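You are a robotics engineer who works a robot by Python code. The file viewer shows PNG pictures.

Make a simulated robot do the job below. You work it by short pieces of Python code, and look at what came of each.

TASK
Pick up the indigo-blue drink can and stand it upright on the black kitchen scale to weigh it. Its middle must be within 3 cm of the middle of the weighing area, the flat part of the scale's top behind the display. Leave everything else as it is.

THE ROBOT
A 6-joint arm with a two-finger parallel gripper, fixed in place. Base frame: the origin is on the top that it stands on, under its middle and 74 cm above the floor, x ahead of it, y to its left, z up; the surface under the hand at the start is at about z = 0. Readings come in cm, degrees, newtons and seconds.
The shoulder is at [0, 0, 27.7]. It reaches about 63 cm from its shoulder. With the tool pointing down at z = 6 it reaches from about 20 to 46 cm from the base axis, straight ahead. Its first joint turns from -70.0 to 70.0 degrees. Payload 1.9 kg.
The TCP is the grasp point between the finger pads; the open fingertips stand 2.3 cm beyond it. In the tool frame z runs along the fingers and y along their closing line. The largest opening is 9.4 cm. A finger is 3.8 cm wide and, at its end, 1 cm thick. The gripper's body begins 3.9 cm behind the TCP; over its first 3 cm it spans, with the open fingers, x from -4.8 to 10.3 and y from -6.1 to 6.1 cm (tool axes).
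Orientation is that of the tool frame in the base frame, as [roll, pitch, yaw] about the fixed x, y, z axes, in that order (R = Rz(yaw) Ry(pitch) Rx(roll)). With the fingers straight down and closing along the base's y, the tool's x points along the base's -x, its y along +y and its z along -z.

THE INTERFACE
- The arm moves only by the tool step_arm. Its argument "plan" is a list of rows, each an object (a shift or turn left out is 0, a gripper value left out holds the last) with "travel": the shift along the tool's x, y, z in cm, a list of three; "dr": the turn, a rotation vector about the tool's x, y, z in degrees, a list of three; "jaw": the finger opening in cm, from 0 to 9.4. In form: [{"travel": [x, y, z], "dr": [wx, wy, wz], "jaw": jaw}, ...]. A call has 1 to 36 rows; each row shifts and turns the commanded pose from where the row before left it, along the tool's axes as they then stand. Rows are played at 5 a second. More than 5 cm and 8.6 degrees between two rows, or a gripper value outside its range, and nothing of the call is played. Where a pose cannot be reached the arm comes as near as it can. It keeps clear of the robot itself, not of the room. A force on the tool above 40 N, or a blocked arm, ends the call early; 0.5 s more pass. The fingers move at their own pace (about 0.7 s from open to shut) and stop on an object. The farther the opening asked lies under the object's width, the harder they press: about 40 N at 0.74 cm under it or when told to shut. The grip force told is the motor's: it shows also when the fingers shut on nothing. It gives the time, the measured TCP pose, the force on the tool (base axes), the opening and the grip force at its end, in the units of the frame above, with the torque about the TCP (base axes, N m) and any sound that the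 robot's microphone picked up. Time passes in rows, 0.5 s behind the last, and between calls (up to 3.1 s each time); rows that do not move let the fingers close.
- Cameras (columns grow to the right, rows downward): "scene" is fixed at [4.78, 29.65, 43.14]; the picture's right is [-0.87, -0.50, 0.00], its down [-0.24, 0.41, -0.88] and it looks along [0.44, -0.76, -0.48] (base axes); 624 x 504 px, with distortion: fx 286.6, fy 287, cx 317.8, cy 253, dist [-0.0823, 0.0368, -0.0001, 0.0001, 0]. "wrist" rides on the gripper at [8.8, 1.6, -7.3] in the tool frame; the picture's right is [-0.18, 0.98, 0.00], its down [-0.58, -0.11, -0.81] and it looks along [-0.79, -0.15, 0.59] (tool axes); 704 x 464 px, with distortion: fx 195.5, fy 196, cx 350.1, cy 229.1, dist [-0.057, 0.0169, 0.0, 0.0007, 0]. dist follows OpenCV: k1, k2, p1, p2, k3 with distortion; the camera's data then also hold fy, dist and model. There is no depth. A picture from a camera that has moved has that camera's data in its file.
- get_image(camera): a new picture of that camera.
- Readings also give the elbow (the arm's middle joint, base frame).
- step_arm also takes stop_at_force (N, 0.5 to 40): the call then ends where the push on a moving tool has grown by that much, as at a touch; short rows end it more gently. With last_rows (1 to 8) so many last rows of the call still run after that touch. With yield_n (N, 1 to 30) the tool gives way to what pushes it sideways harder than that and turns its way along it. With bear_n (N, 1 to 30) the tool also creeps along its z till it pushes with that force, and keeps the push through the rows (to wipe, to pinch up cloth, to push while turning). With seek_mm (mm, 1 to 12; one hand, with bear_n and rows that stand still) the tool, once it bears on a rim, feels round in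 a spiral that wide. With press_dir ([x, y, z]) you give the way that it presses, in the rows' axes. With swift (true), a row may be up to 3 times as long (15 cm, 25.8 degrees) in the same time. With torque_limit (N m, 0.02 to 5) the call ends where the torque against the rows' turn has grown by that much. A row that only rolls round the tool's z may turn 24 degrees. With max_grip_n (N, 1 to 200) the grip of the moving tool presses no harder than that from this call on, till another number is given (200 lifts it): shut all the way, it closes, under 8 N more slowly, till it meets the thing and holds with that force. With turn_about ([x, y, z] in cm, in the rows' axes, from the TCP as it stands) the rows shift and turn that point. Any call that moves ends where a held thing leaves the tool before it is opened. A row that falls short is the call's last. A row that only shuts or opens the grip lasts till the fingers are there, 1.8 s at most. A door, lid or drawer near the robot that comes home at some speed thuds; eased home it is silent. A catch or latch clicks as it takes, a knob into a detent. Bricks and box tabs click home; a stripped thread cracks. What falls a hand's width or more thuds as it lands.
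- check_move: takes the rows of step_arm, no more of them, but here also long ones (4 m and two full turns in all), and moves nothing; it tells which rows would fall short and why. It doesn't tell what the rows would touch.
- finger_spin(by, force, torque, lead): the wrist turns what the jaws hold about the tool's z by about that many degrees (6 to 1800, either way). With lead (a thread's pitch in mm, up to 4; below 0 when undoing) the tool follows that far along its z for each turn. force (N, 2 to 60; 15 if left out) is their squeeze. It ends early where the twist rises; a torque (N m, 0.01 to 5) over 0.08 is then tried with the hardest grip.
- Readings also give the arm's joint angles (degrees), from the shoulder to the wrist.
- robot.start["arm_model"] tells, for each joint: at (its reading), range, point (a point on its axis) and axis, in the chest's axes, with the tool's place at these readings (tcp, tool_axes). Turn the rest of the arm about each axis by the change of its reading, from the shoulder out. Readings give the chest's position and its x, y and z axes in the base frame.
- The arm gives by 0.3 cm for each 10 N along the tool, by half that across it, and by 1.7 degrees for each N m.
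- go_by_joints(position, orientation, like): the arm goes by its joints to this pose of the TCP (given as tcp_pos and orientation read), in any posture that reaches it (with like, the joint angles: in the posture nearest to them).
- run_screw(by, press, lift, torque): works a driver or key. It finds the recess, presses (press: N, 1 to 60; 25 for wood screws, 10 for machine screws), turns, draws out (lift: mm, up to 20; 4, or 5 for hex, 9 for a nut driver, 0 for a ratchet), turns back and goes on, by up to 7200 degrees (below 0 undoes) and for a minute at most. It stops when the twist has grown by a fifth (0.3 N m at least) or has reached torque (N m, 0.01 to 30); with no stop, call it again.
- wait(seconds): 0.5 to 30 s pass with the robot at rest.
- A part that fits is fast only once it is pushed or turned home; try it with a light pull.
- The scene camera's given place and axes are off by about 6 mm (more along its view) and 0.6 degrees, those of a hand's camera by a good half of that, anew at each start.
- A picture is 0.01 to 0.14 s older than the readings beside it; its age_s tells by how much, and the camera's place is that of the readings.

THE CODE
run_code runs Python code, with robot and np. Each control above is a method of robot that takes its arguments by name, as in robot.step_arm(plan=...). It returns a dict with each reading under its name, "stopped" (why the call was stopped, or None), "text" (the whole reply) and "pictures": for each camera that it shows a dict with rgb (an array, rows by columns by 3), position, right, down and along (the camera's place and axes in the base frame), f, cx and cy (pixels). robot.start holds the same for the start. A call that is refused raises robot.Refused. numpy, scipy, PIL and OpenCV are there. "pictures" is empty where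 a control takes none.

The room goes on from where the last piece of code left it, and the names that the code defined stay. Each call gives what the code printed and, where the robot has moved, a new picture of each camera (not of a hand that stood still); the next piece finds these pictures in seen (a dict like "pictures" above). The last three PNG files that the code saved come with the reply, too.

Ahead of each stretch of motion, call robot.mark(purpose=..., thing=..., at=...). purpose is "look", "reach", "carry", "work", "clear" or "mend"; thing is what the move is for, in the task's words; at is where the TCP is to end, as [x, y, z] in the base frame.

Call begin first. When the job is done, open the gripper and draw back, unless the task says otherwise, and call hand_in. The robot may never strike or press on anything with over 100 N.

Request:
begin()

```text
The code runs in /workdir/runs/start0.
time_s: 0.0
tcp_pos: [17.4, -24.08, 24.13]
orientation: [-179.9, 0.0, -180.0]
ft_force: [0.0, 0.8, 0.7]
torque: [0.01, 0.02, 0.0]
finger_gap: 9.41
grasp_force: 0.0
joint angles: [54.2, 21.8, 0.0, 104.0, -17.2, 63.5, -71.3]
elbow: [7.09, -9.63, 50.6]
chest position: [-0.01, -0.02, 27.64]
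chest axes: [[1.0, 0.0, 0.0], [0.0, 1.0, 0.0], [0.0, 0.0, 1.0]]
at 0 s; pictures: scene, wrist
```

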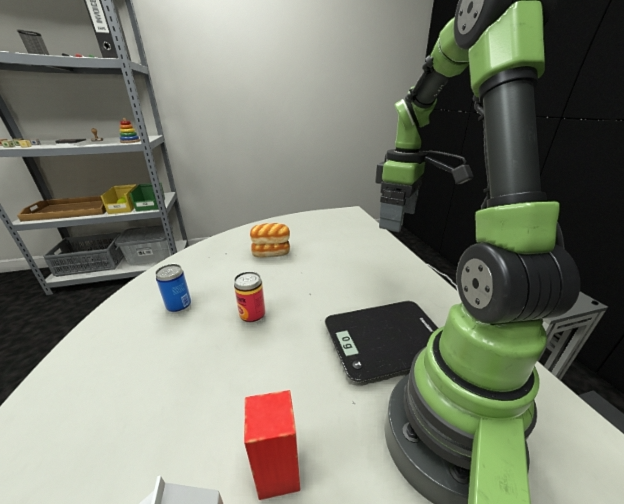

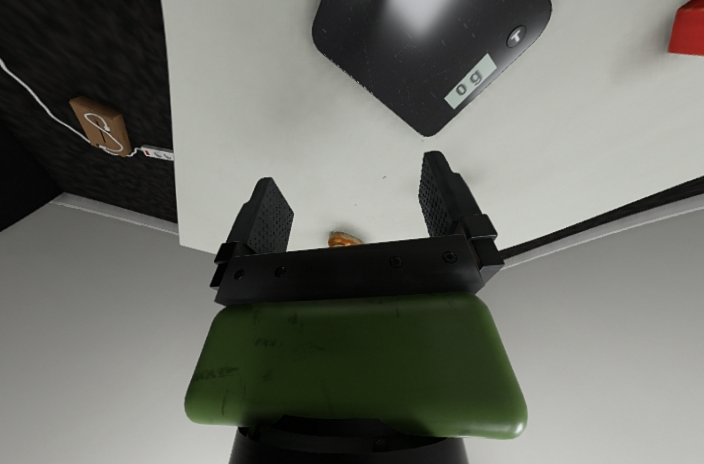

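```python
import cv2
from PIL import Image
print({k:(v if k not in('pictures','text') else None) for k,v in robot.start.items()})
P=robot.start['pictures']
for c in P:
    print(c,{k:v for k,v in P[c].items() if k!='rgb'})
s=P['scene']['rgb']
Image.fromarray(s[200:350,130:310]).resize((1260,1050),Image.LANCZOS).save('a.png')
Image.fromarray(s[280:410,300:470]).resize((1360,1040),Image.LANCZOS).save('b.png')
w=P['wrist']['rgb']
Image.fromarray(w[0:170,290:580]).resize((1450,850),Image.LANCZOS).save('c.png')
```

```text
{'stopped': None, 'text': None, 'time_s': 0.0, 'tcp_pos': [17.4, -24.08, 24.13], 'orientation': [-179.9, 0.0, -180.0], 'ft_force': [0.0, 0.8, 0.7], 'torque': [0.01, 0.02, 0.0], 'finger_gap': 9.41, 'grasp_force': 0.0, 'joint angles': [54.2, 21.8, 0.0, 104.0, -17.2, 63.5, -71.3], 'elbow': [7.09, -9.63, 50.6], 'chest position': [-0.01, -0.02, 27.64], 'chest axes': [[1.0, 0.0, 0.0], [0.0, 1.0, 0.0], [0.0, 0.0, 1.0]], 'pictures': None, 'arm_model': {'at': [54.17, 21.77, 0.0, 104.03, -17.22, 63.48, -71.32], 'range': [[-68.0, 68.0], [-84.0, 118.0], [0.0, 0.0], [2.0, 147.0], [-164.0, 164.0], [-164.0, 164.0], [-172.0, 172.0]], 'point': [[0.0, 0.0, -10.7], [0.0, 0.0, 0.0], [1.68, -2.32, 7.18], [6.92, -9.58, 23.02], [10.82, -14.99, 21.21], [17.36, -24.04, 13.16], [17.36, -24.05, 7.16]], 'axis': [[0.0, 0.0, -1.0], [0.8108, 0.5853, 0.0], [0.0, 0.0, 0.0], [0.8108, 0.5853, 0.0], [0.4747, -0.6576, -0.5849], [0.8203, 0.2768, -0.5005], [-0.0003, -0.0004, -1.0]], 'slides': [False, False, False, False, False, False, False], 'tcp': [17.35, -24.05, -3.54], 'tool_axes': [[-1.0, 0.0005, 0.0003], [0.0005, 1.0, -0.0004], [-0.0003, -0.0004, -1.0]]}}
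scene {'position': array([ 4.78, 29.65, 43.14]), 'right': array([-0.8677, -0.497 ,  0.    ]), 'down': array([-0.2365,  0.413 , -0.8795]), 'along': array([ 0.4371, -0.7632, -0.4759]), 'f': 286.6, 'cx': 317.8, 'cy': 253.0, 'fy': 287.0, 'dist': array([-0.0823,  0.0368, -0.0001,  0.0001,  0.    ]), 'model': 'radial', 'age_s': 0.095}
wrist {'position': array([  8.53, -22.3 ,  31.23]), 'right': array([ 1.845e-01,  9.828e-01, -2.000e-04]), 'down': array([ 0.5821, -0.1091,  0.8058]), 'along': array([ 0.792 , -0.1487, -0.5922]), 'f': 195.5, 'cx': 350.1, 'cy': 229.1, 'fy': 196.0, 'dist': array([-0.057 ,  0.0169,  0.    ,  0.0007,  0.    ]), 'model': 'radial', 'age_s': 0.094}
at 0 s; pictures: a.png, b.png, c.png
```

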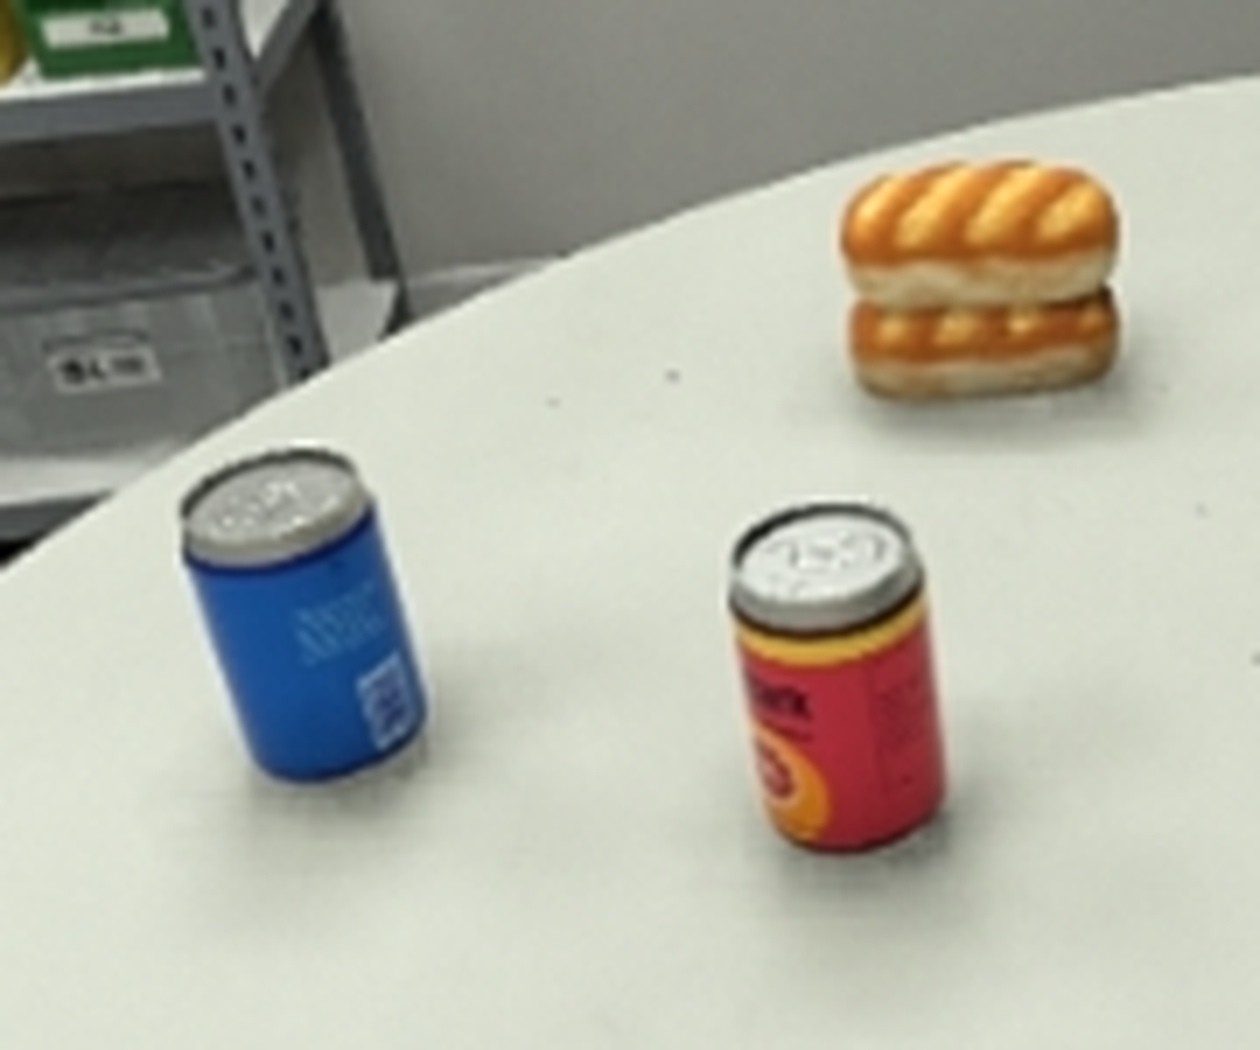

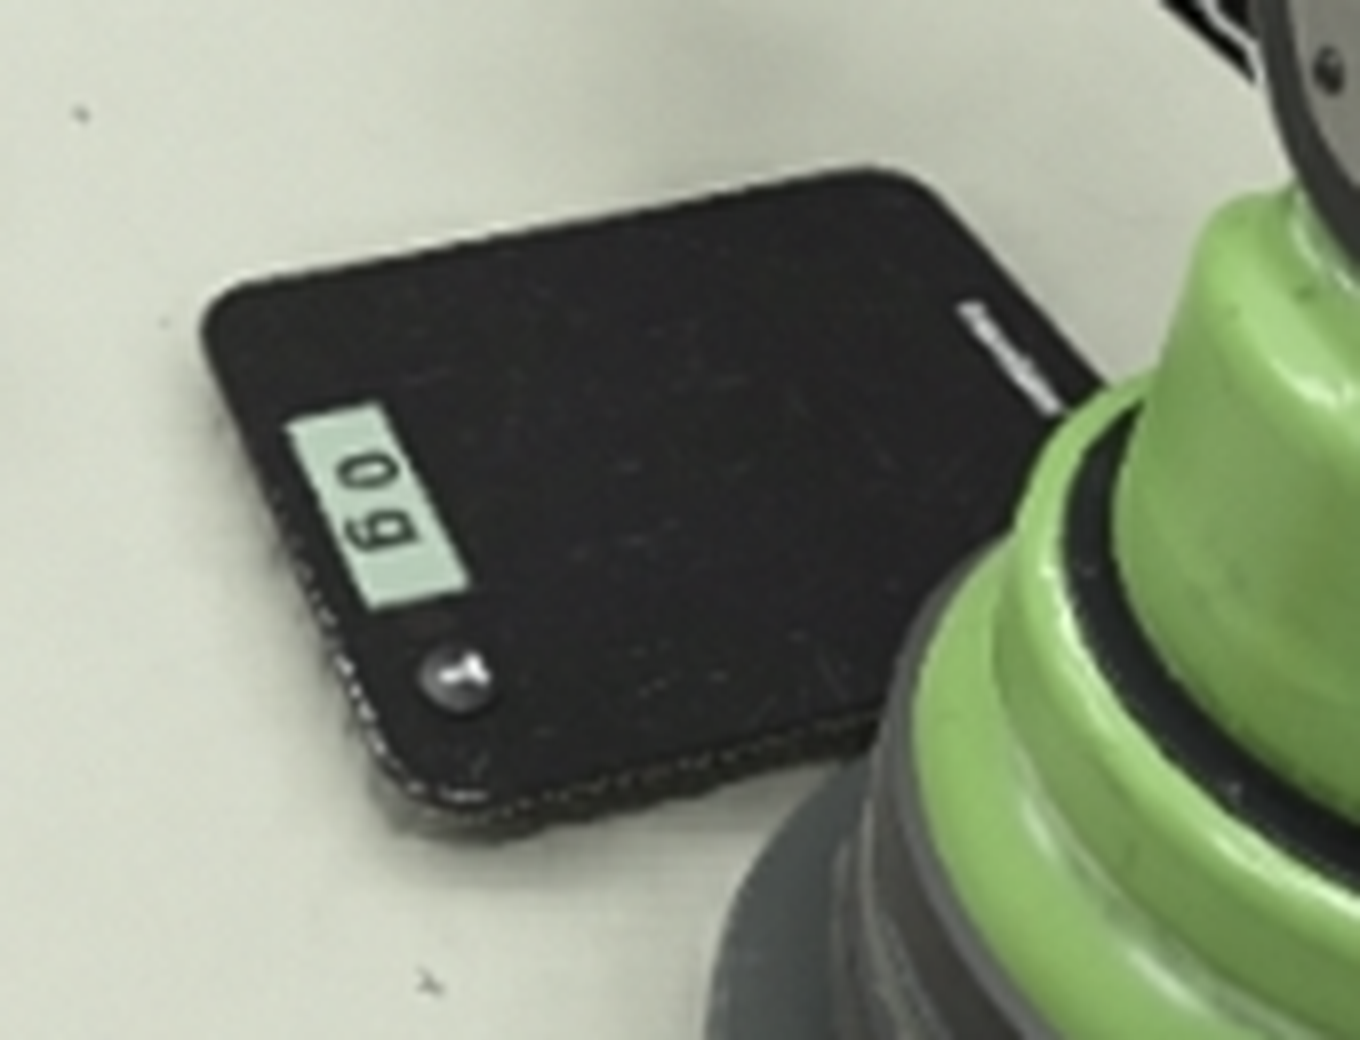

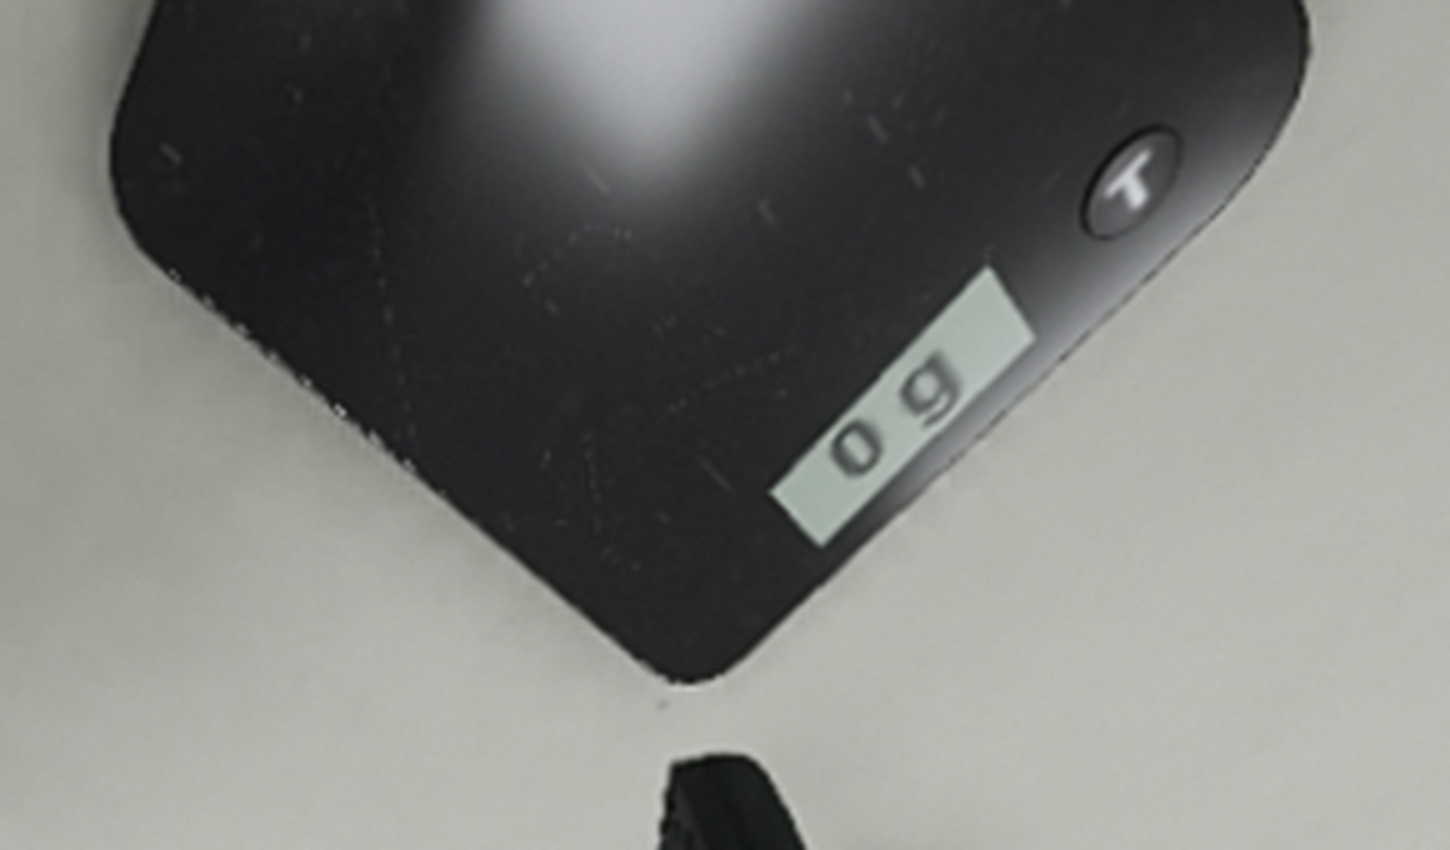

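```python
from scipy.spatial.transform import Rotation as Ro
from scipy.optimize import least_squares
def KK(c): return np.array([[c['f'],0,c['cx']],[0,c['fy'],c['cy']],[0,0,1.]])
def ray(c,u,v):
    p=cv2.undistortPointsIter(np.array([[[u,v]]],float),KK(c),np.array(c['dist'],float),None,None,(3,100,1e-9))[0,0]
    d=p[0]*np.array(c['right'])+p[1]*np.array(c['down'])+np.array(c['along'])
    return np.array(c['position'],float),d/np.linalg.norm(d)
def onz(c,u,v,z):
    o,d=ray(c,u,v); return o+d*(z-o[2])/d[2]
def proj(c,X):
    X=np.atleast_2d(X)-np.array(c['position'])
    Y=np.stack([X@np.array(c['right']),X@np.array(c['down']),X@np.array(c['along'])],1)
    return cv2.projectPoints(Y,np.zeros(3),np.zeros(3),KK(c),np.array(c['dist'],float))[0][:,0]
def tri(rs):
    A=np.zeros((3,3));b=np.zeros(3)
    for o,d in rs:
        M=np.eye(3)-np.outer(d,d);A+=M;b+=M@o
    x=np.linalg.solve(A,b)
    return x,[np.linalg.norm(np.cross(x-o,d)) for o,d in rs]
S=P['scene'];W=P['wrist']
sb=lambda x,y:(300+(x+.5)/8-.5,280+(y+.5)/8-.5)
wc=lambda x,y:(290+(x+.5)/5-.5,(y+.5)/5-.5)
sa=lambda x,y:(130+(x+.5)/7-.5,200+(y+.5)/7-.5)
np.set_printoptions(precision=2,suppress=True)
for n,a,b in [('d1',(286,425),(822,547)),('d2',(378,402),(769,492)),('d3',(470,587),(989,265)),('d4',(371,609),(1036,338)),('T',(458,678),(1131,183)),('speck',(165,322),(662,704))]:
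    print(n,tri([ray(S,*sb(*a)),ray(W,*wc(*b))]))
print('speck2',tri([ray(S,*sb(81,113)),ray(W,384.5,177)]))
# can
print('blue top',[onz(S,*sa(272,497),z) for z in (7,8,9,10)])
print('blue bottom front',onz(S,*sa(345,773),0))
print('red bottom front',onz(S,*sa(865,850),0))
# rectified
def rect(c,z,x0,x1,y0,y1,k=25):
    xs=np.arange(x1,x0,-1/k); ys=np.arange(y1,y0,-1/k)
    G=np.stack(np.meshgrid(xs,ys,indexing='ij'),-1).reshape(-1,2)
    X=np.c_[G,np.full(len(G),z)]
    uv=proj(c,X).reshape(len(xs),len(ys),2).astype(np.float32)
    im=cv2.remap(c['rgb'],uv[...,0],uv[...,1],cv2.INTER_CUBIC)
    im=np.ascontiguousarray(im)
    for x in range(int(np.ceil(x0/5)*5),int(x1)+1,5):
        r=int((x1-x)*k); cv2.line(im,(0,r),(im.shape[1],r),(255,255,0),1); cv2.putText(im,str(x),(2,r-2),0,.5,(255,0,0),1)
    for y in range(int(np.ceil(y0/5)*5),int(y1)+1,5):
        r=int((y1-y)*k); cv2.line(im,(r,0),(r,im.shape[0]),(255,255,0),1); cv2.putText(im,str(y),(r+2,14),0,.5,(255,0,0),1)
    return im
Image.fromarray(rect(S,2,0,34,-34,2)).save('a.png')
Image.fromarray(rect(W,2,0,34,-34,2)).save('b.png')
```

```text
d1 (array([23.07, -9.75,  1.14]), [np.float64(0.18004222422907099), np.float64(0.1800422242290704)])
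d2 (array([ 21.3 , -11.56,   1.24]), [np.float64(0.2078562907938916), np.float64(0.20785629079388981)])
d3 (array([17.02, -7.21,  1.08]), [np.float64(0.059601970351812056), np.float64(0.05960197035181069)])
d4 (array([18.77, -5.49,  1.03]), [np.float64(0.08527427560461842), np.float64(0.08527427560461695)])
T (array([16.15, -4.59,  1.09]), [np.float64(0.10850916392276506), np.float64(0.10850916392277052)])
speck (array([ 28.54, -13.35,  -0.71]), [np.float64(0.2985619138020799), np.float64(0.2985619138020756)])
speck2 (array([ 35.37, -20.18,  -0.51]), [np.float64(0.42063528465779815), np.float64(0.4206352846577941)])
blue top [array([64.96, -2.54,  7.  ]), array([63.3 , -1.65,  8.  ]), array([61.63, -0.76,  9.  ]), array([59.97,  0.13, 10.  ])]
blue bottom front [58.76  1.08  0.  ]
red bottom front [41.13 -5.02  0.  ]
at 0 s; pictures: a.png, b.png
```

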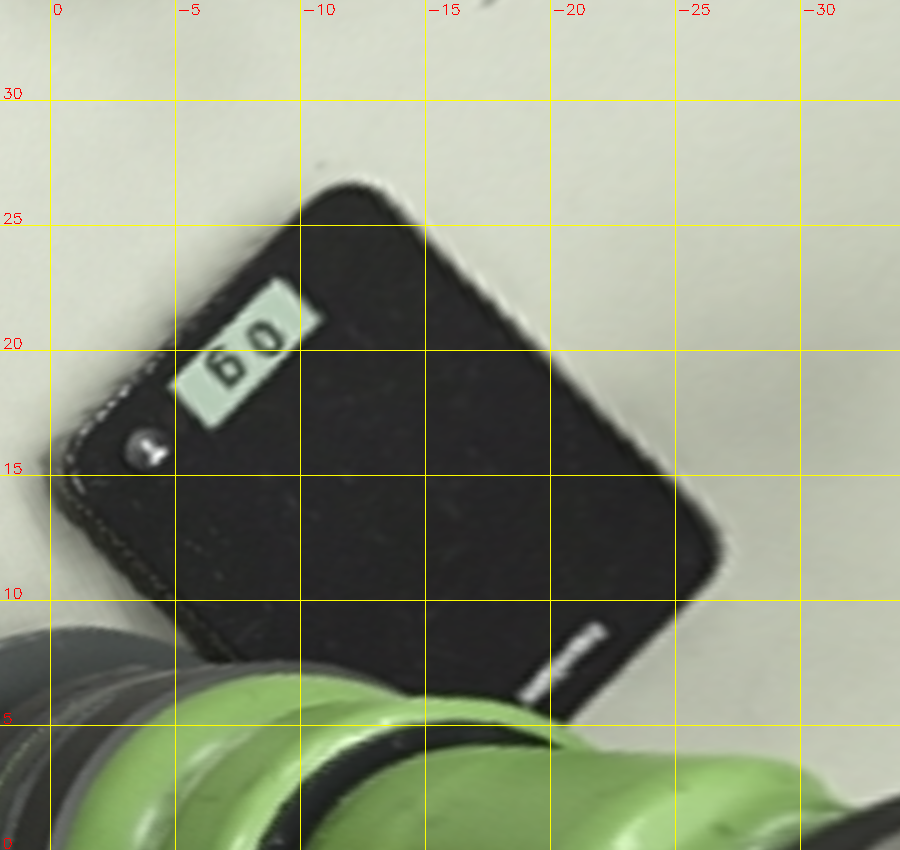

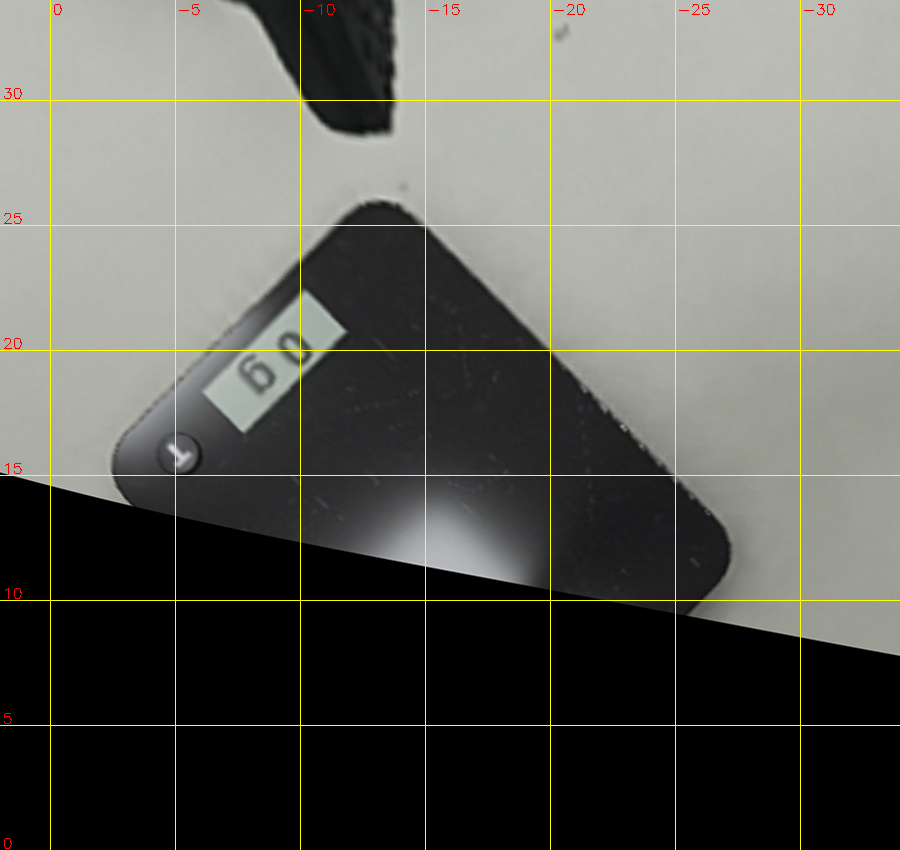

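```python
ims=[robot.get_image(camera='scene')['pictures']['scene']['rgb'].astype(float) for i in range(6)]
S0=dict(S); S0['rgb']=np.clip(np.mean(ims,0),0,255).astype(np.uint8)
def crop(c,u0,v0,u1,v1,k,pts=None,fn='a.png'):
    im=cv2.resize(c['rgb'][v0:v1,u0:u1],None,fx=k,fy=k,interpolation=cv2.INTER_CUBIC)
    if pts is not None:
        for u,v in proj(c,pts):
            cv2.circle(im,(int(round((u-u0+.5)*k-.5)),int(round((v-v0+.5)*k-.5))),2,(255,0,255),-1)
    Image.fromarray(im).save(fn)
def circ(x,y,z,r,n=48):
    a=np.linspace(0,2*np.pi,n,endpoint=False); return np.c_[x+r*np.cos(a),y+r*np.sin(a),np.full(n,z)]
crop(S0,140,255,210,325,14,np.r_[circ(61,-0.3,0,2.7),circ(61,-0.3,9.4,2.5)],'a.png')
crop(S0,360,130,490,250,8,np.array([[17.4+dx,-24.08+dy,24.13-2.3] for dx in(-1.9,1.9) for dy in(-5.7,-4.7,4.7,5.7)]+[[8.53,-22.3,31.23]]),'b.png')
crop(S0,0,0,624,504,2,np.r_[circ(0,0,0,9,100),circ(0,0,27.7,.1,3)],'c.png')
```

```text
at 0 s; pictures: a.png, b.png, c.png
```

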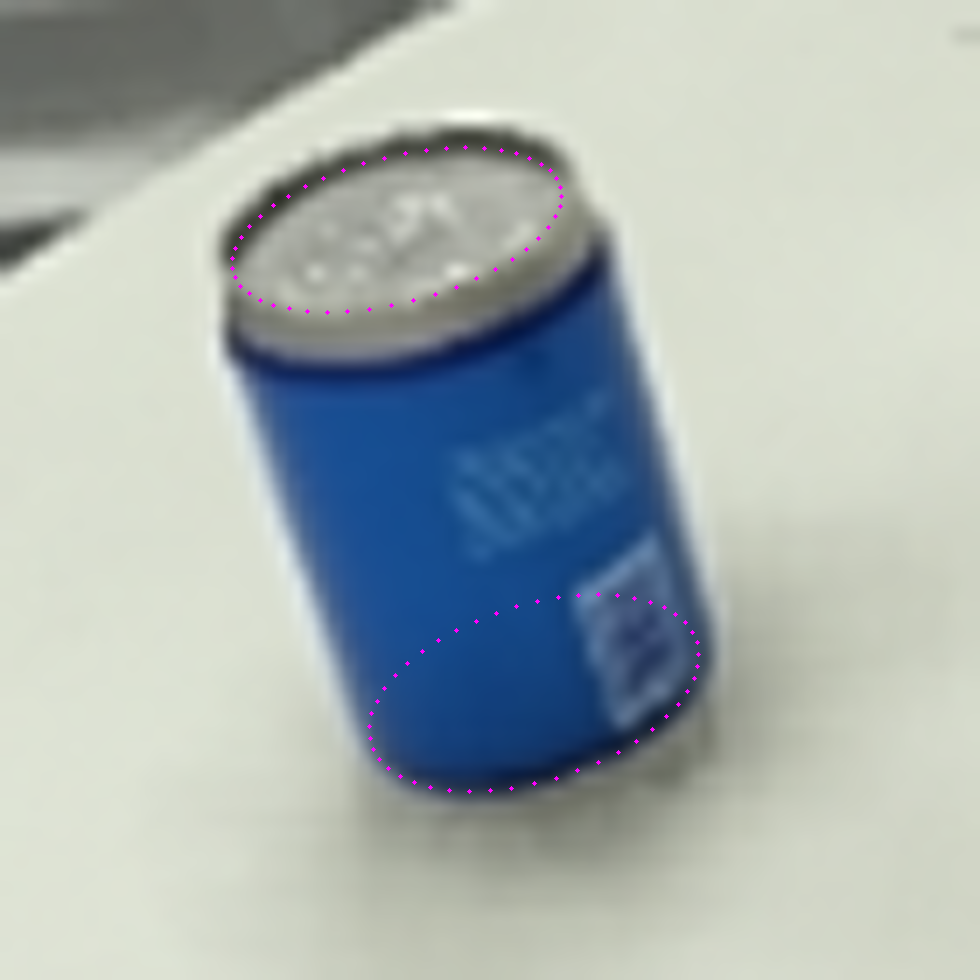

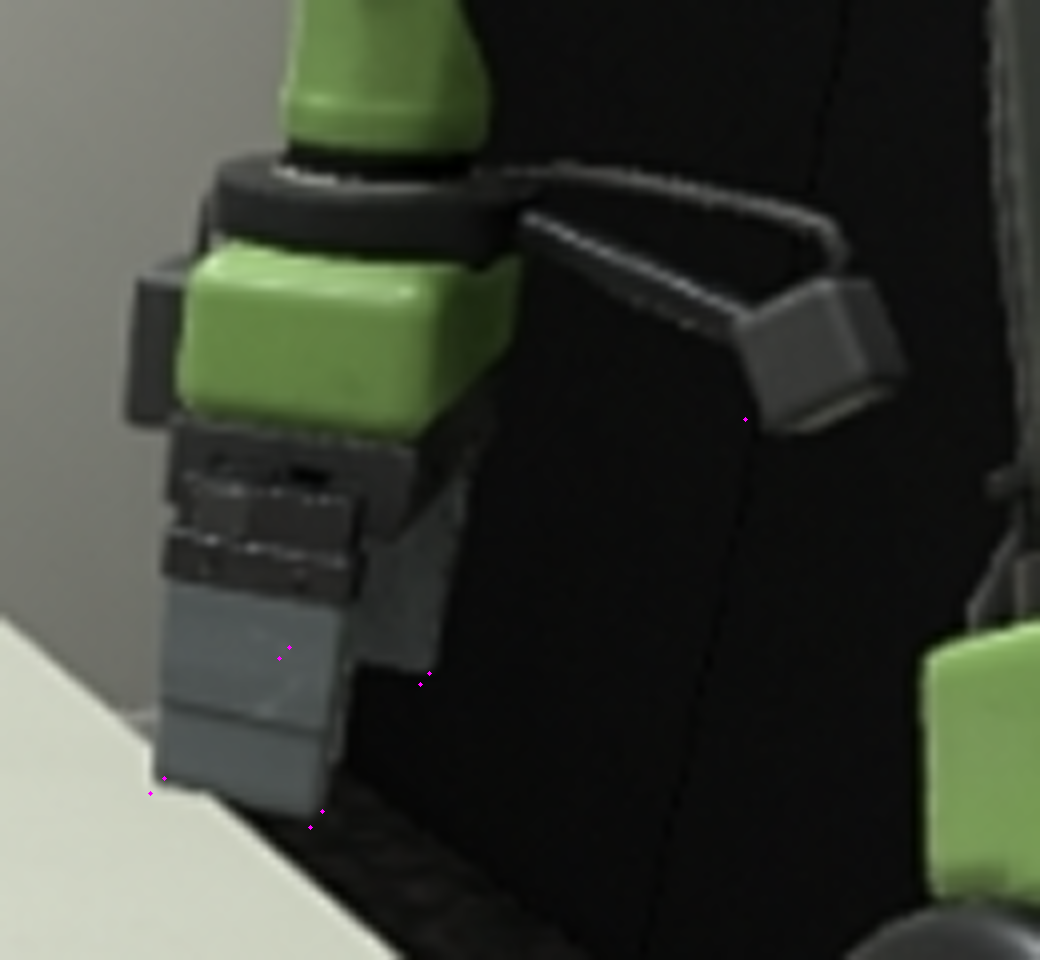

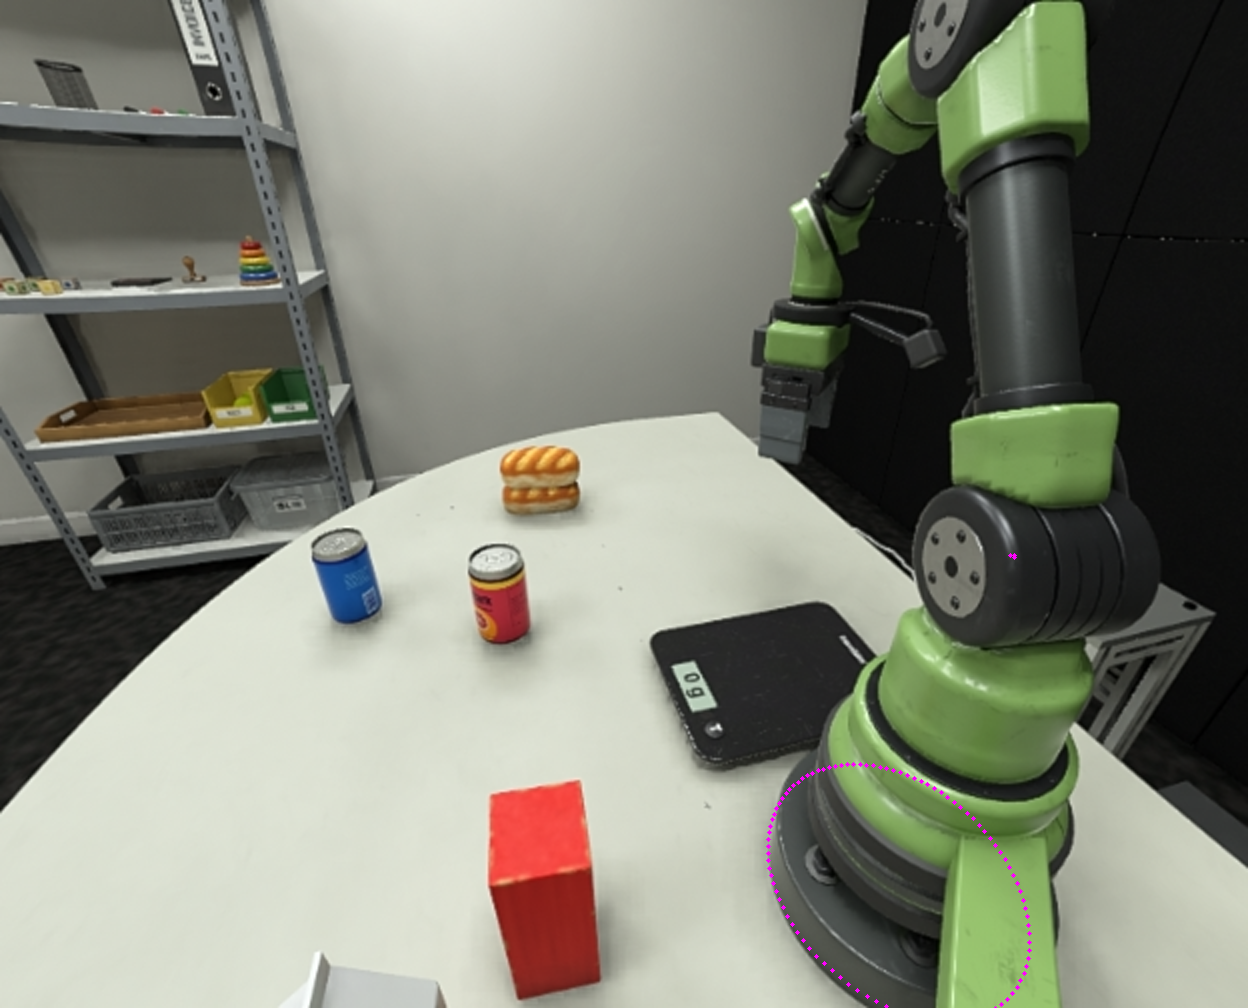

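```python
AM=robot.start['arm_model']; CH=np.array(robot.start['chest position'])
q0=np.array(AM['at']); RNG=np.array(AM['range'])
def fk(q,allp=False):
    T=np.eye(4);pts=[]
    for i in range(7):
        p=np.array(AM['point'][i]);a=np.array(AM['axis'][i])
        pts.append(T[:3,:3]@p+T[:3,3]+CH)
        if i==2: continue
        R=Ro.from_rotvec(a/np.linalg.norm(a)*np.radians(q[i]-q0[i])).as_matrix()
        M=np.eye(4);M[:3,:3]=R;M[:3,3]=p-R@p;T=T@M
    pos=T[:3,:3]@np.array(AM['tcp'])+T[:3,3]+CH
    R=Ro.from_matrix(T[:3,:3]@np.array(AM['tool_axes']).T).as_matrix()
    return (pos,R,pts) if allp else (pos,R)
idx=[0,1,3,4,5,6]
def ik(p,R,qi):
    def f(x):
        q=np.zeros(7);q[idx]=x;pp,RR=fk(q)
        return np.r_[pp-p,20*Ro.from_matrix(RR@R.T).as_rotvec()]
    r=least_squares(f,np.clip(np.array(qi,float)[idx],RNG[idx,0]+.01,RNG[idx,1]-.01),bounds=(RNG[idx,0],RNG[idx,1]))
    q=np.zeros(7);q[idx]=r.x;return q,np.linalg.norm(r.fun)
def side(yaw,dip):
    y,d=np.radians([yaw,dip])
    z=np.array([np.cos(d)*np.cos(y),np.cos(d)*np.sin(y),-np.sin(d)])
    x=np.array([np.sin(d)*np.cos(y),np.sin(d)*np.sin(y),np.cos(d)])
    return np.c_[x,np.cross(z,x),z]
def allik(p,R,n=25):
    out=[];rg=np.random.default_rng(0)
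    for i in range(n):
        qi=rg.uniform(RNG[:,0],RNG[:,1]);qi[:4]=[0,70,0,70]
        q,e=ik(np.array(p,float),R,qi)
        if e<.02 and not any(np.abs(q-o).max()<2 for o in out): out.append(q)
    return out
np.set_printoptions(precision=1,suppress=True)
for dip in (15,20,25,30):
    for p in ([58,.5,6.5],[58.7,.5,6.5]):
        print(dip,p,allik(p,side(0.5,dip)))
print('pre',allik([54,.5,17],side(.5,20)))
for yaw in (-100,-115,-130,-145):
    print(yaw,allik([12.4,-16,8.3],side(yaw,20)),allik([12.4,-16,18],side(yaw,20)))
print('red top',onz(S,*sa(825,550),10.3))
for uv in [(246,398),(290,391),(296,432),(245,442)]: print('box top',[onz(S,*uv,z) for z in (10,12,14)])
print('box foot',onz(S,259,499,0),onz(S,300,490,0))
print('bread',onz(S,254,257,0),onz(S,289,254,0))
```

```text
15 [58, 0.5, 6.5] [array([  -0.5,   95.3,    0. ,   37.7,    8.3,  -32.5, -171.7])]
15 [58.7, 0.5, 6.5] []
20 [58, 0.5, 6.5] []
20 [58.7, 0.5, 6.5] []
25 [58, 0.5, 6.5] []
25 [58.7, 0.5, 6.5] []
30 [58, 0.5, 6.5] []
30 [58.7, 0.5, 6.5] []
pre [array([  -0.6,   62.8,    0. ,   79.5,    9.8,  -37.6, -170.4])]
-100 [array([   2. ,   76. ,    0. ,  141.7, -120.1,   82.3,   16.6]), array([   1.9,   76. ,    0. ,  141.7,  107.2,  -82.3, -116.1])] []
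-115 [array([   5.3,   71.6,    0. ,  132.6, -101.5,   75.2,    4.4]), array([   5.2,   71.6,    0. ,  132.6,  120.6,  -75.1, -133.4])] [array([  5.3,  45.2,   0. , 144.1, -96.3,  79.4, -13.1]), array([   5.2,   45.2,    0. ,  144.1,  128.8,  -79.3, -148. ])]
-130 [array([ 10. ,  69.7,   0. , 123.2, -86. ,  75.4,  -8.7]), array([   9.9,   69.8,    0. ,  123.2,  136.3,  -75.4, -146.4])] [array([ 10. ,  45.6,   0. , 133.5, -83.8,  83.5, -24.8]), array([   9.9,   45.7,    0. ,  133.5,  144.3,  -83.5, -156.7])]
-145 [array([ 15.4,  69.6,   0. , 113.9, -74.3,  80.3, -20. ]), array([  15.4,   69.6,    0. ,  113.8,  151.4,  -80.2, -154.3])] [array([ 15.4,  47.3,   0. , 123.5, -75.1,  90.6, -34.1]), array([  15.4,   47.4,    0. ,  123.5,  158.5,  -90.6, -160.4])]
red top [42.2 -6.2 10.3]
box top [array([23.9, 14.6, 10. ]), array([22.8, 15.5, 12. ]), array([21.6, 16.4, 14. ])]
box top [array([19.7, 10.9, 10. ]), array([18.8, 12.1, 12. ]), array([17.9, 13.2, 14. ])]
box top [array([16., 15., 10.]), array([15.4, 15.9, 12. ]), array([14.7, 16.8, 14. ])]
box top [array([20.3, 18.8, 10. ]), array([19.4, 19.5, 12. ]), array([18.4, 20.1, 14. ])]
box foot [18.8 19.9  0. ] [14.9 16.5  0. ]
bread [ 60.2 -27.5   0. ] [ 51.9 -34.5   0. ]
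at 0 s; pictures: none, as the robot has not moved
```

```python
for z in (6.5,7.2):
 for yaw in (-4,-7,-10):
  for dip in (14,17,20):
    row=[]
    for x in (57.5,58.2,58.8):
        q,e=ik(np.array([x,.5,z]),side(yaw,dip),[0,95,0,40,-150,30,-30])
        row.append(f"{x}:{q[idx].round()} e{e:.2f}")
    print(z,yaw,dip,*row)
```

```text
6.5 -4 14 57.5:[  -4.   99.   29. -164.   29.  -27.] e1.31 58.2:[  -3.  103.   21. -164.   24.  -25.] e0.78 58.8:[  -2.  105.   16. -164.   21.  -24.] e0.26
6.5 -4 17 57.5:[  -3.   95.   35. -164.   28.  -26.] e1.05 58.2:[  -3.   98.   29. -164.   24.  -25.] e0.61 58.8:[  -2.  100.   23. -164.   21.  -24.] e0.18
6.5 -4 20 57.5:[  -3.   93.   38. -164.   25.  -25.] e0.74 58.2:[  -3.   95.   33. -164.   22.  -24.] e0.34 58.8:[  -2.   98.   27. -163.   18.  -23.] e0.00
6.5 -7 14 57.5:[  -4.   96.   36. -164.   34.  -28.] e0.60 58.2:[  -4.   98.   31. -164.   31.  -27.] e0.17 58.8:[  -3.  102.   22. -159.   26.  -30.] e0.00
6.5 -7 17 57.5:[  -4.   94.   39. -164.   32.  -27.] e0.32 58.2:[  -3.   96.   34. -163.   29.  -27.] e0.00 58.8:[  -3.  100.   24. -155.   23.  -32.] e0.00
6.5 -7 20 57.5:[  -3.   92.   42. -164.   29.  -25.] e0.00 58.2:[  -3.   95.   34. -158.   24.  -29.] e0.00 58.8:[  -3.   99.   25. -149.   19.  -36.] e0.00
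6.5 -10 14 57.5:[  -5.   95.   39. -163.   38.  -29.] e0.00 58.2:[  -5.   99.   30. -157.   32.  -33.] e0.00 58.8:[  -4.  106.   12. -140.   23.  -46.] e0.00
6.5 -10 17 57.5:[  -5.   94.   40. -159.   34.  -31.] e0.00 58.2:[  -4.   97.   32. -153.   29.  -35.] e0.00 58.8:[  -4.  102.   19. -140.   23.  -45.] e0.00
6.5 -10 20 57.5:[  -4.   92.   40. -155.   30.  -33.] e0.00 58.2:[  -4.   96.   32. -147.   25.  -38.] e0.00 58.8:[  -4.  100.   21. -132.   20.  -51.] e0.00
7.2 -4 14 57.5:[  -4.   96.   33. -164.   31.  -27.] e1.41 58.2:[  -3.   99.   26. -164.   26.  -26.] e0.95 58.8:[  -3.  102.   20. -164.   22.  -24.] e0.47
7.2 -4 17 57.5:[  -4.   93.   38. -164.   29.  -26.] e1.12 58.2:[  -3.   96.   32. -164.   25.  -25.] e0.71 58.8:[  -2.   98.   27. -164.   22.  -24.] e0.31
7.2 -4 20 57.5:[  -3.   91.   41. -164.   26.  -25.] e0.79 58.2:[  -3.   93.   35. -164.   23.  -24.] e0.41 58.8:[  -2.   95.   31. -164.   19.  -23.] e0.06
7.2 -7 14 57.5:[  -4.   94.   38. -164.   35.  -28.] e0.68 58.2:[  -4.   96.   34. -164.   32.  -27.] e0.27 58.8:[  -3.   99.   28. -162.   28.  -28.] e0.00
7.2 -7 17 57.5:[  -4.   92.   42. -164.   32.  -27.] e0.38 58.2:[  -3.   94.   37. -164.   30.  -26.] e0.00 58.8:[  -3.   97.   29. -158.   25.  -30.] e0.00
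7.2 -7 20 57.5:[  -3.   90.   44. -164.   29.  -25.] e0.04 58.2:[  -3.   93.   37. -159.   25.  -28.] e0.00 58.8:[  -3.   96.   30. -152.   21.  -34.] e0.00
7.2 -10 14 57.5:[  -5.   93.   41. -163.   38.  -29.] e0.00 58.2:[  -5.   96.   34. -159.   34.  -32.] e0.00 58.8:[  -4.  100.   24. -151.   28.  -37.] e0.00
7.2 -10 17 57.5:[  -5.   92.   42. -160.   34.  -30.] e0.00 58.2:[  -4.   95.   35. -155.   30.  -34.] e0.00 58.8:[  -4.   98.   26. -146.   25.  -40.] e0.00
7.2 -10 20 57.5:[  -4.   91.   42. -155.   30.  -32.] e0.00 58.2:[  -4.   93.   35. -149.   26.  -37.] e0.00 58.8:[  -4.   97.   26. -139.   21.  -46.] e0.00
at 0 s; pictures: none, as the robot has not moved
```

```python
def pose(r): return np.array(r['tcp_pos'],float),Ro.from_euler('xyz',r['orientation'],degrees=True).as_matrix()
def torows(p,R,poses):
    rows=[]
    for p2,R2 in poses:
        rows.append({'travel':[float(v) for v in R.T@(p2-p)],'dr':[float(v) for v in np.degrees(Ro.from_matrix(R.T@R2).as_rotvec())]})
        p,R=p2,R2
    return rows
def mx(rows): return max(np.linalg.norm(r['travel']) for r in rows),max(np.linalg.norm(r['dr']) for r in rows)
def boxpts(x,y,z,n=5): return np.array([[a,b,c] for a in np.linspace(*x,n) for b in np.linspace(*y,n) for c in np.linspace(*z,n)])
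FING=np.r_[boxpts((-1.9,1.9),(4.7,6.1),(-4,2.3)),boxpts((-1.9,1.9),(-6.1,-4.7),(-4,2.3))]
BODY=np.r_[boxpts((-4.8,3.5),(-6.1,6.1),(-11,-3.9),7),boxpts((8,13),(-.5,4),(-12,-6.5)),boxpts((-5,5),(-5,5),(-22,-11))]
HAND=np.r_[FING,BODY]
def cyl(X,c,r,h):
    dr=np.hypot(X[:,0]-c[0],X[:,1]-c[1])-r;dz=X[:,2]-h
    return np.where((dr>0)&(dz>0),np.hypot(dr,dz),np.maximum(dr,dz)).min()
RED=(42,-6);BLUE=(59.4,.5)
ppre=np.array([53,1.8,16.]);Rpre=side(-17,24)
qpre,e=ik(ppre,Rpre,[0,70,0,70,-150,30,-30]);print(qpre,e)
def ease(n,a=.2):
    t=(np.arange(n)+.5)/n; v=np.minimum(1,np.minimum(t,1-t)/a); return np.cumsum(v)/v.sum()
poses=[]
for s in ease(28):
    q=q0+(qpre-q0)*s;p,R=fk(q);poses.append((p,R));X=HAND@R.T+p
    print(p,R[:,2],round(X[:,2].min(),1),round(cyl(X,RED,2.9,10.4),1),round(cyl(X,BLUE,2.9,10.4),1),round(np.hypot(X[:,0],X[:,1]).min(),1))
rows=torows(*pose(robot.start),poses);print(mx(rows))
print(robot.check_move(plan=rows)['text'])
```

```text
[  -9.3   63.7    0.    76.7 -142.6   38.7  -40.8] 3.659419427043649e-11
[ 17.4 -24.1  24. ] [-0. -0. -1.] 21.7 25.5 42.4 20.6
[ 17.5 -24.3  23.9] [-0. -0. -1.] 21.4 25.5 42.3 21.0
[ 17.8 -24.5  23.7] [-0. -0. -1.] 21.0 25.5 42.0 21.6
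[ 18.2 -24.9  23.4] [-0.1 -0.1 -1. ] 20.4 25.5 41.6 22.4
[ 18.8 -25.4  23. ] [-0.1 -0.1 -1. ] 19.8 24.9 41.1 23.4
[ 19.8 -25.9  22.7] [-0.2 -0.2 -1. ] 19.1 24.2 40.5 24.7
[ 21.  -26.4  22.4] [-0.2 -0.3 -0.9] 18.5 23.4 39.9 25.3
[ 22.3 -26.8  22.1] [-0.2 -0.4 -0.9] 18.0 22.6 39.2 25.8
[ 23.9 -27.1  21.9] [-0.2 -0.4 -0.9] 17.6 21.8 38.2 26.3
[ 25.7 -27.3  21.8] [-0.1 -0.5 -0.8] 17.3 20.9 36.7 26.8
[ 27.6 -27.2  21.6] [-0.1 -0.6 -0.8] 17.0 20.0 34.7 27.3
[ 29.7 -26.9  21.5] [-0.1 -0.6 -0.8] 16.8 18.8 32.4 27.8
[ 31.9 -26.4  21.4] [-0.  -0.7 -0.7] 16.6 17.5 30.1 28.3
[ 34.1 -25.6  21.2] [ 0.1 -0.7 -0.7] 16.5 16.0 27.7 28.8
[ 36.4 -24.5  21.1] [ 0.1 -0.7 -0.7] 16.4 14.4 25.3 29.3
[ 38.7 -23.1  20.9] [ 0.2 -0.8 -0.6] 16.3 12.7 22.7 29.7
[ 41.  -21.5  20.6] [ 0.3 -0.8 -0.6] 16.1 11.1 20.1 30.0
[ 43.2 -19.5  20.3] [ 0.4 -0.7 -0.5] 16.0 9.5 17.4 30.0
[ 45.2 -17.2  20. ] [ 0.5 -0.7 -0.5] 15.8 8.1 14.8 29.9
[ 47.1 -14.7  19.5] [ 0.6 -0.7 -0.5] 15.5 6.8 12.4 29.9
[ 48.8 -11.9  19. ] [ 0.6 -0.6 -0.5] 15.3 5.7 10.1 29.9
[50.3 -8.9 18.4] [ 0.7 -0.5 -0.4] 14.9 4.7 7.2 30.0
[51.4 -5.8 17.8] [ 0.8 -0.5 -0.4] 14.5 4.2 5.3 30.1
[52.2 -3.1 17.2] [ 0.8 -0.4 -0.4] 14.1 3.7 4.5 30.3
[52.6 -1.  16.7] [ 0.8 -0.3 -0.4] 13.7 3.4 4.1 30.4
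[52.9  0.6 16.3] [ 0.9 -0.3 -0.4] 13.4 3.4 4.2 30.5
[53.   1.5 16.1] [ 0.9 -0.3 -0.4] 13.3 3.6 4.6 30.6
[53.   1.8 16. ] [ 0.9 -0.3 -0.4] 13.2 3.7 4.7 30.6
(np.float64(3.3998897460208104), np.float64(7.768762307262979))
every row is in reach
at 0 s; pictures: scene, wrist
```

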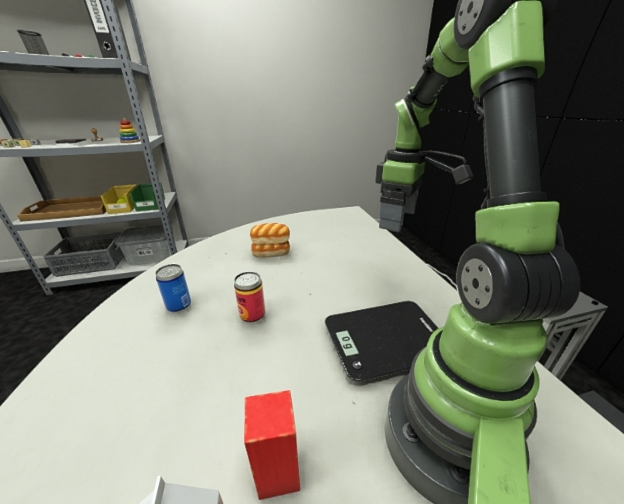

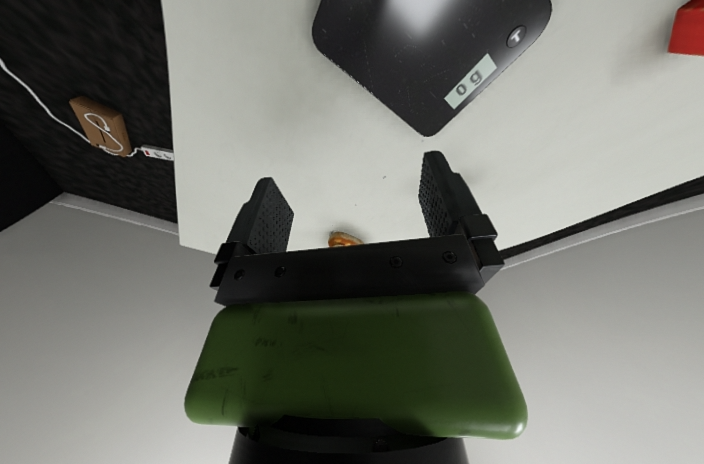

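```python
robot.mark(purpose='reach',thing='indigo-blue drink can',at=[53,1.8,16])
r=robot.step_arm(plan=rows);print(r['text'])
```

```text
time_s: 6.2
tcp_pos: [52.99, 1.96, 15.85]
orientation: [-179.7, -66.1, -17.4]
ft_force: [0.4, 0.4, 0.4]
torque: [-0.03, -0.03, 0.02]
finger_gap: 9.41
grasp_force: 0.0
joint angles: [-9.5, 63.8, 0.0, 76.9, -142.7, 38.9, -40.5]
elbow: [23.84, 3.89, 36.87]
joints allow a turn about the tool's z of: [210.0, -130.0]
chest position: [-0.01, -0.02, 27.64]
chest axes: [[1.0, 0.0, 0.0], [0.0, 1.0, 0.0], [0.0, 0.0, 1.0]]
at 6 s; pictures: scene, wrist
```

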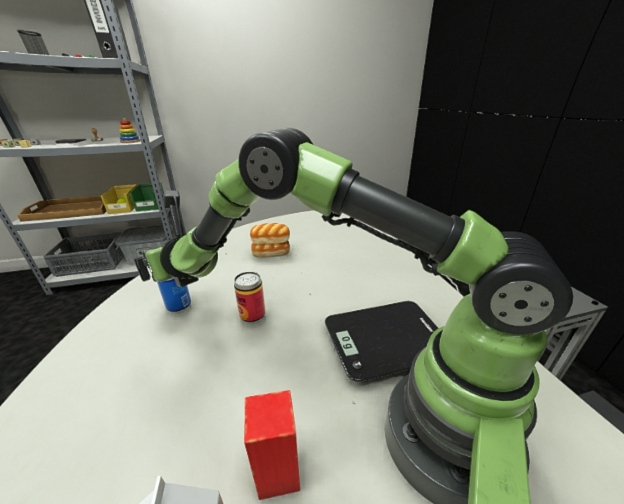

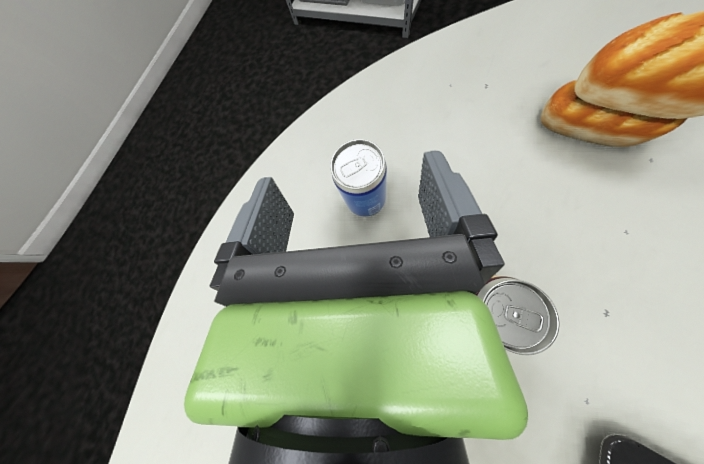

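```python
W1=seen['wrist'];S1=seen['scene'];r1=r
np.set_printoptions(precision=2,suppress=True)
print(tri([ray(S,*sa(272,497)),ray(W1,358.5,164.5)]))
print(tri([ray(S,*sa(825,550)),ray(W1,518,315)]))
print(tri([ray(S,*sa(672,376)),ray(W1,486,86.5)]),tri([ray(S,*sa(552,402)),ray(W1,450.5,85.5)]))
print(tri([ray(S,*sb(81,113)),ray(W1,606.5,313)]),tri([ray(W,384.5,177),ray(W1,606.5,313)]))
crop(W1,315,130,405,230,11,None,'a.png')
crop(W1,460,260,640,420,6,None,'b.png')
crop(S1,120,180,280,330,7,None,'c.png')
```

```text
(array([59.75, -0.05,  9.96]), [np.float64(0.2784349922255117), np.float64(0.27843499222550205)])
(array([42.77, -6.62,  9.78]), [np.float64(0.11063960439521105), np.float64(0.11063960439521525)])
(array([ 68.31, -23.34,   0.92]), [np.float64(0.19127798252590242), np.float64(0.19127798252589998)]) (array([ 70.71, -18.75,   1.26]), [np.float64(0.08715346948861284), np.float64(0.08715346948863474)])
(array([ 35.82, -20.15,  -0.51]), [np.float64(0.24193130204761615), np.float64(0.24193130204761937)]) (array([ 35.55, -20.24,  -1.23]), [np.float64(0.16119878128416462), np.float64(0.16119878128416712)])
at 6 s; pictures: a.png, b.png, c.png
```

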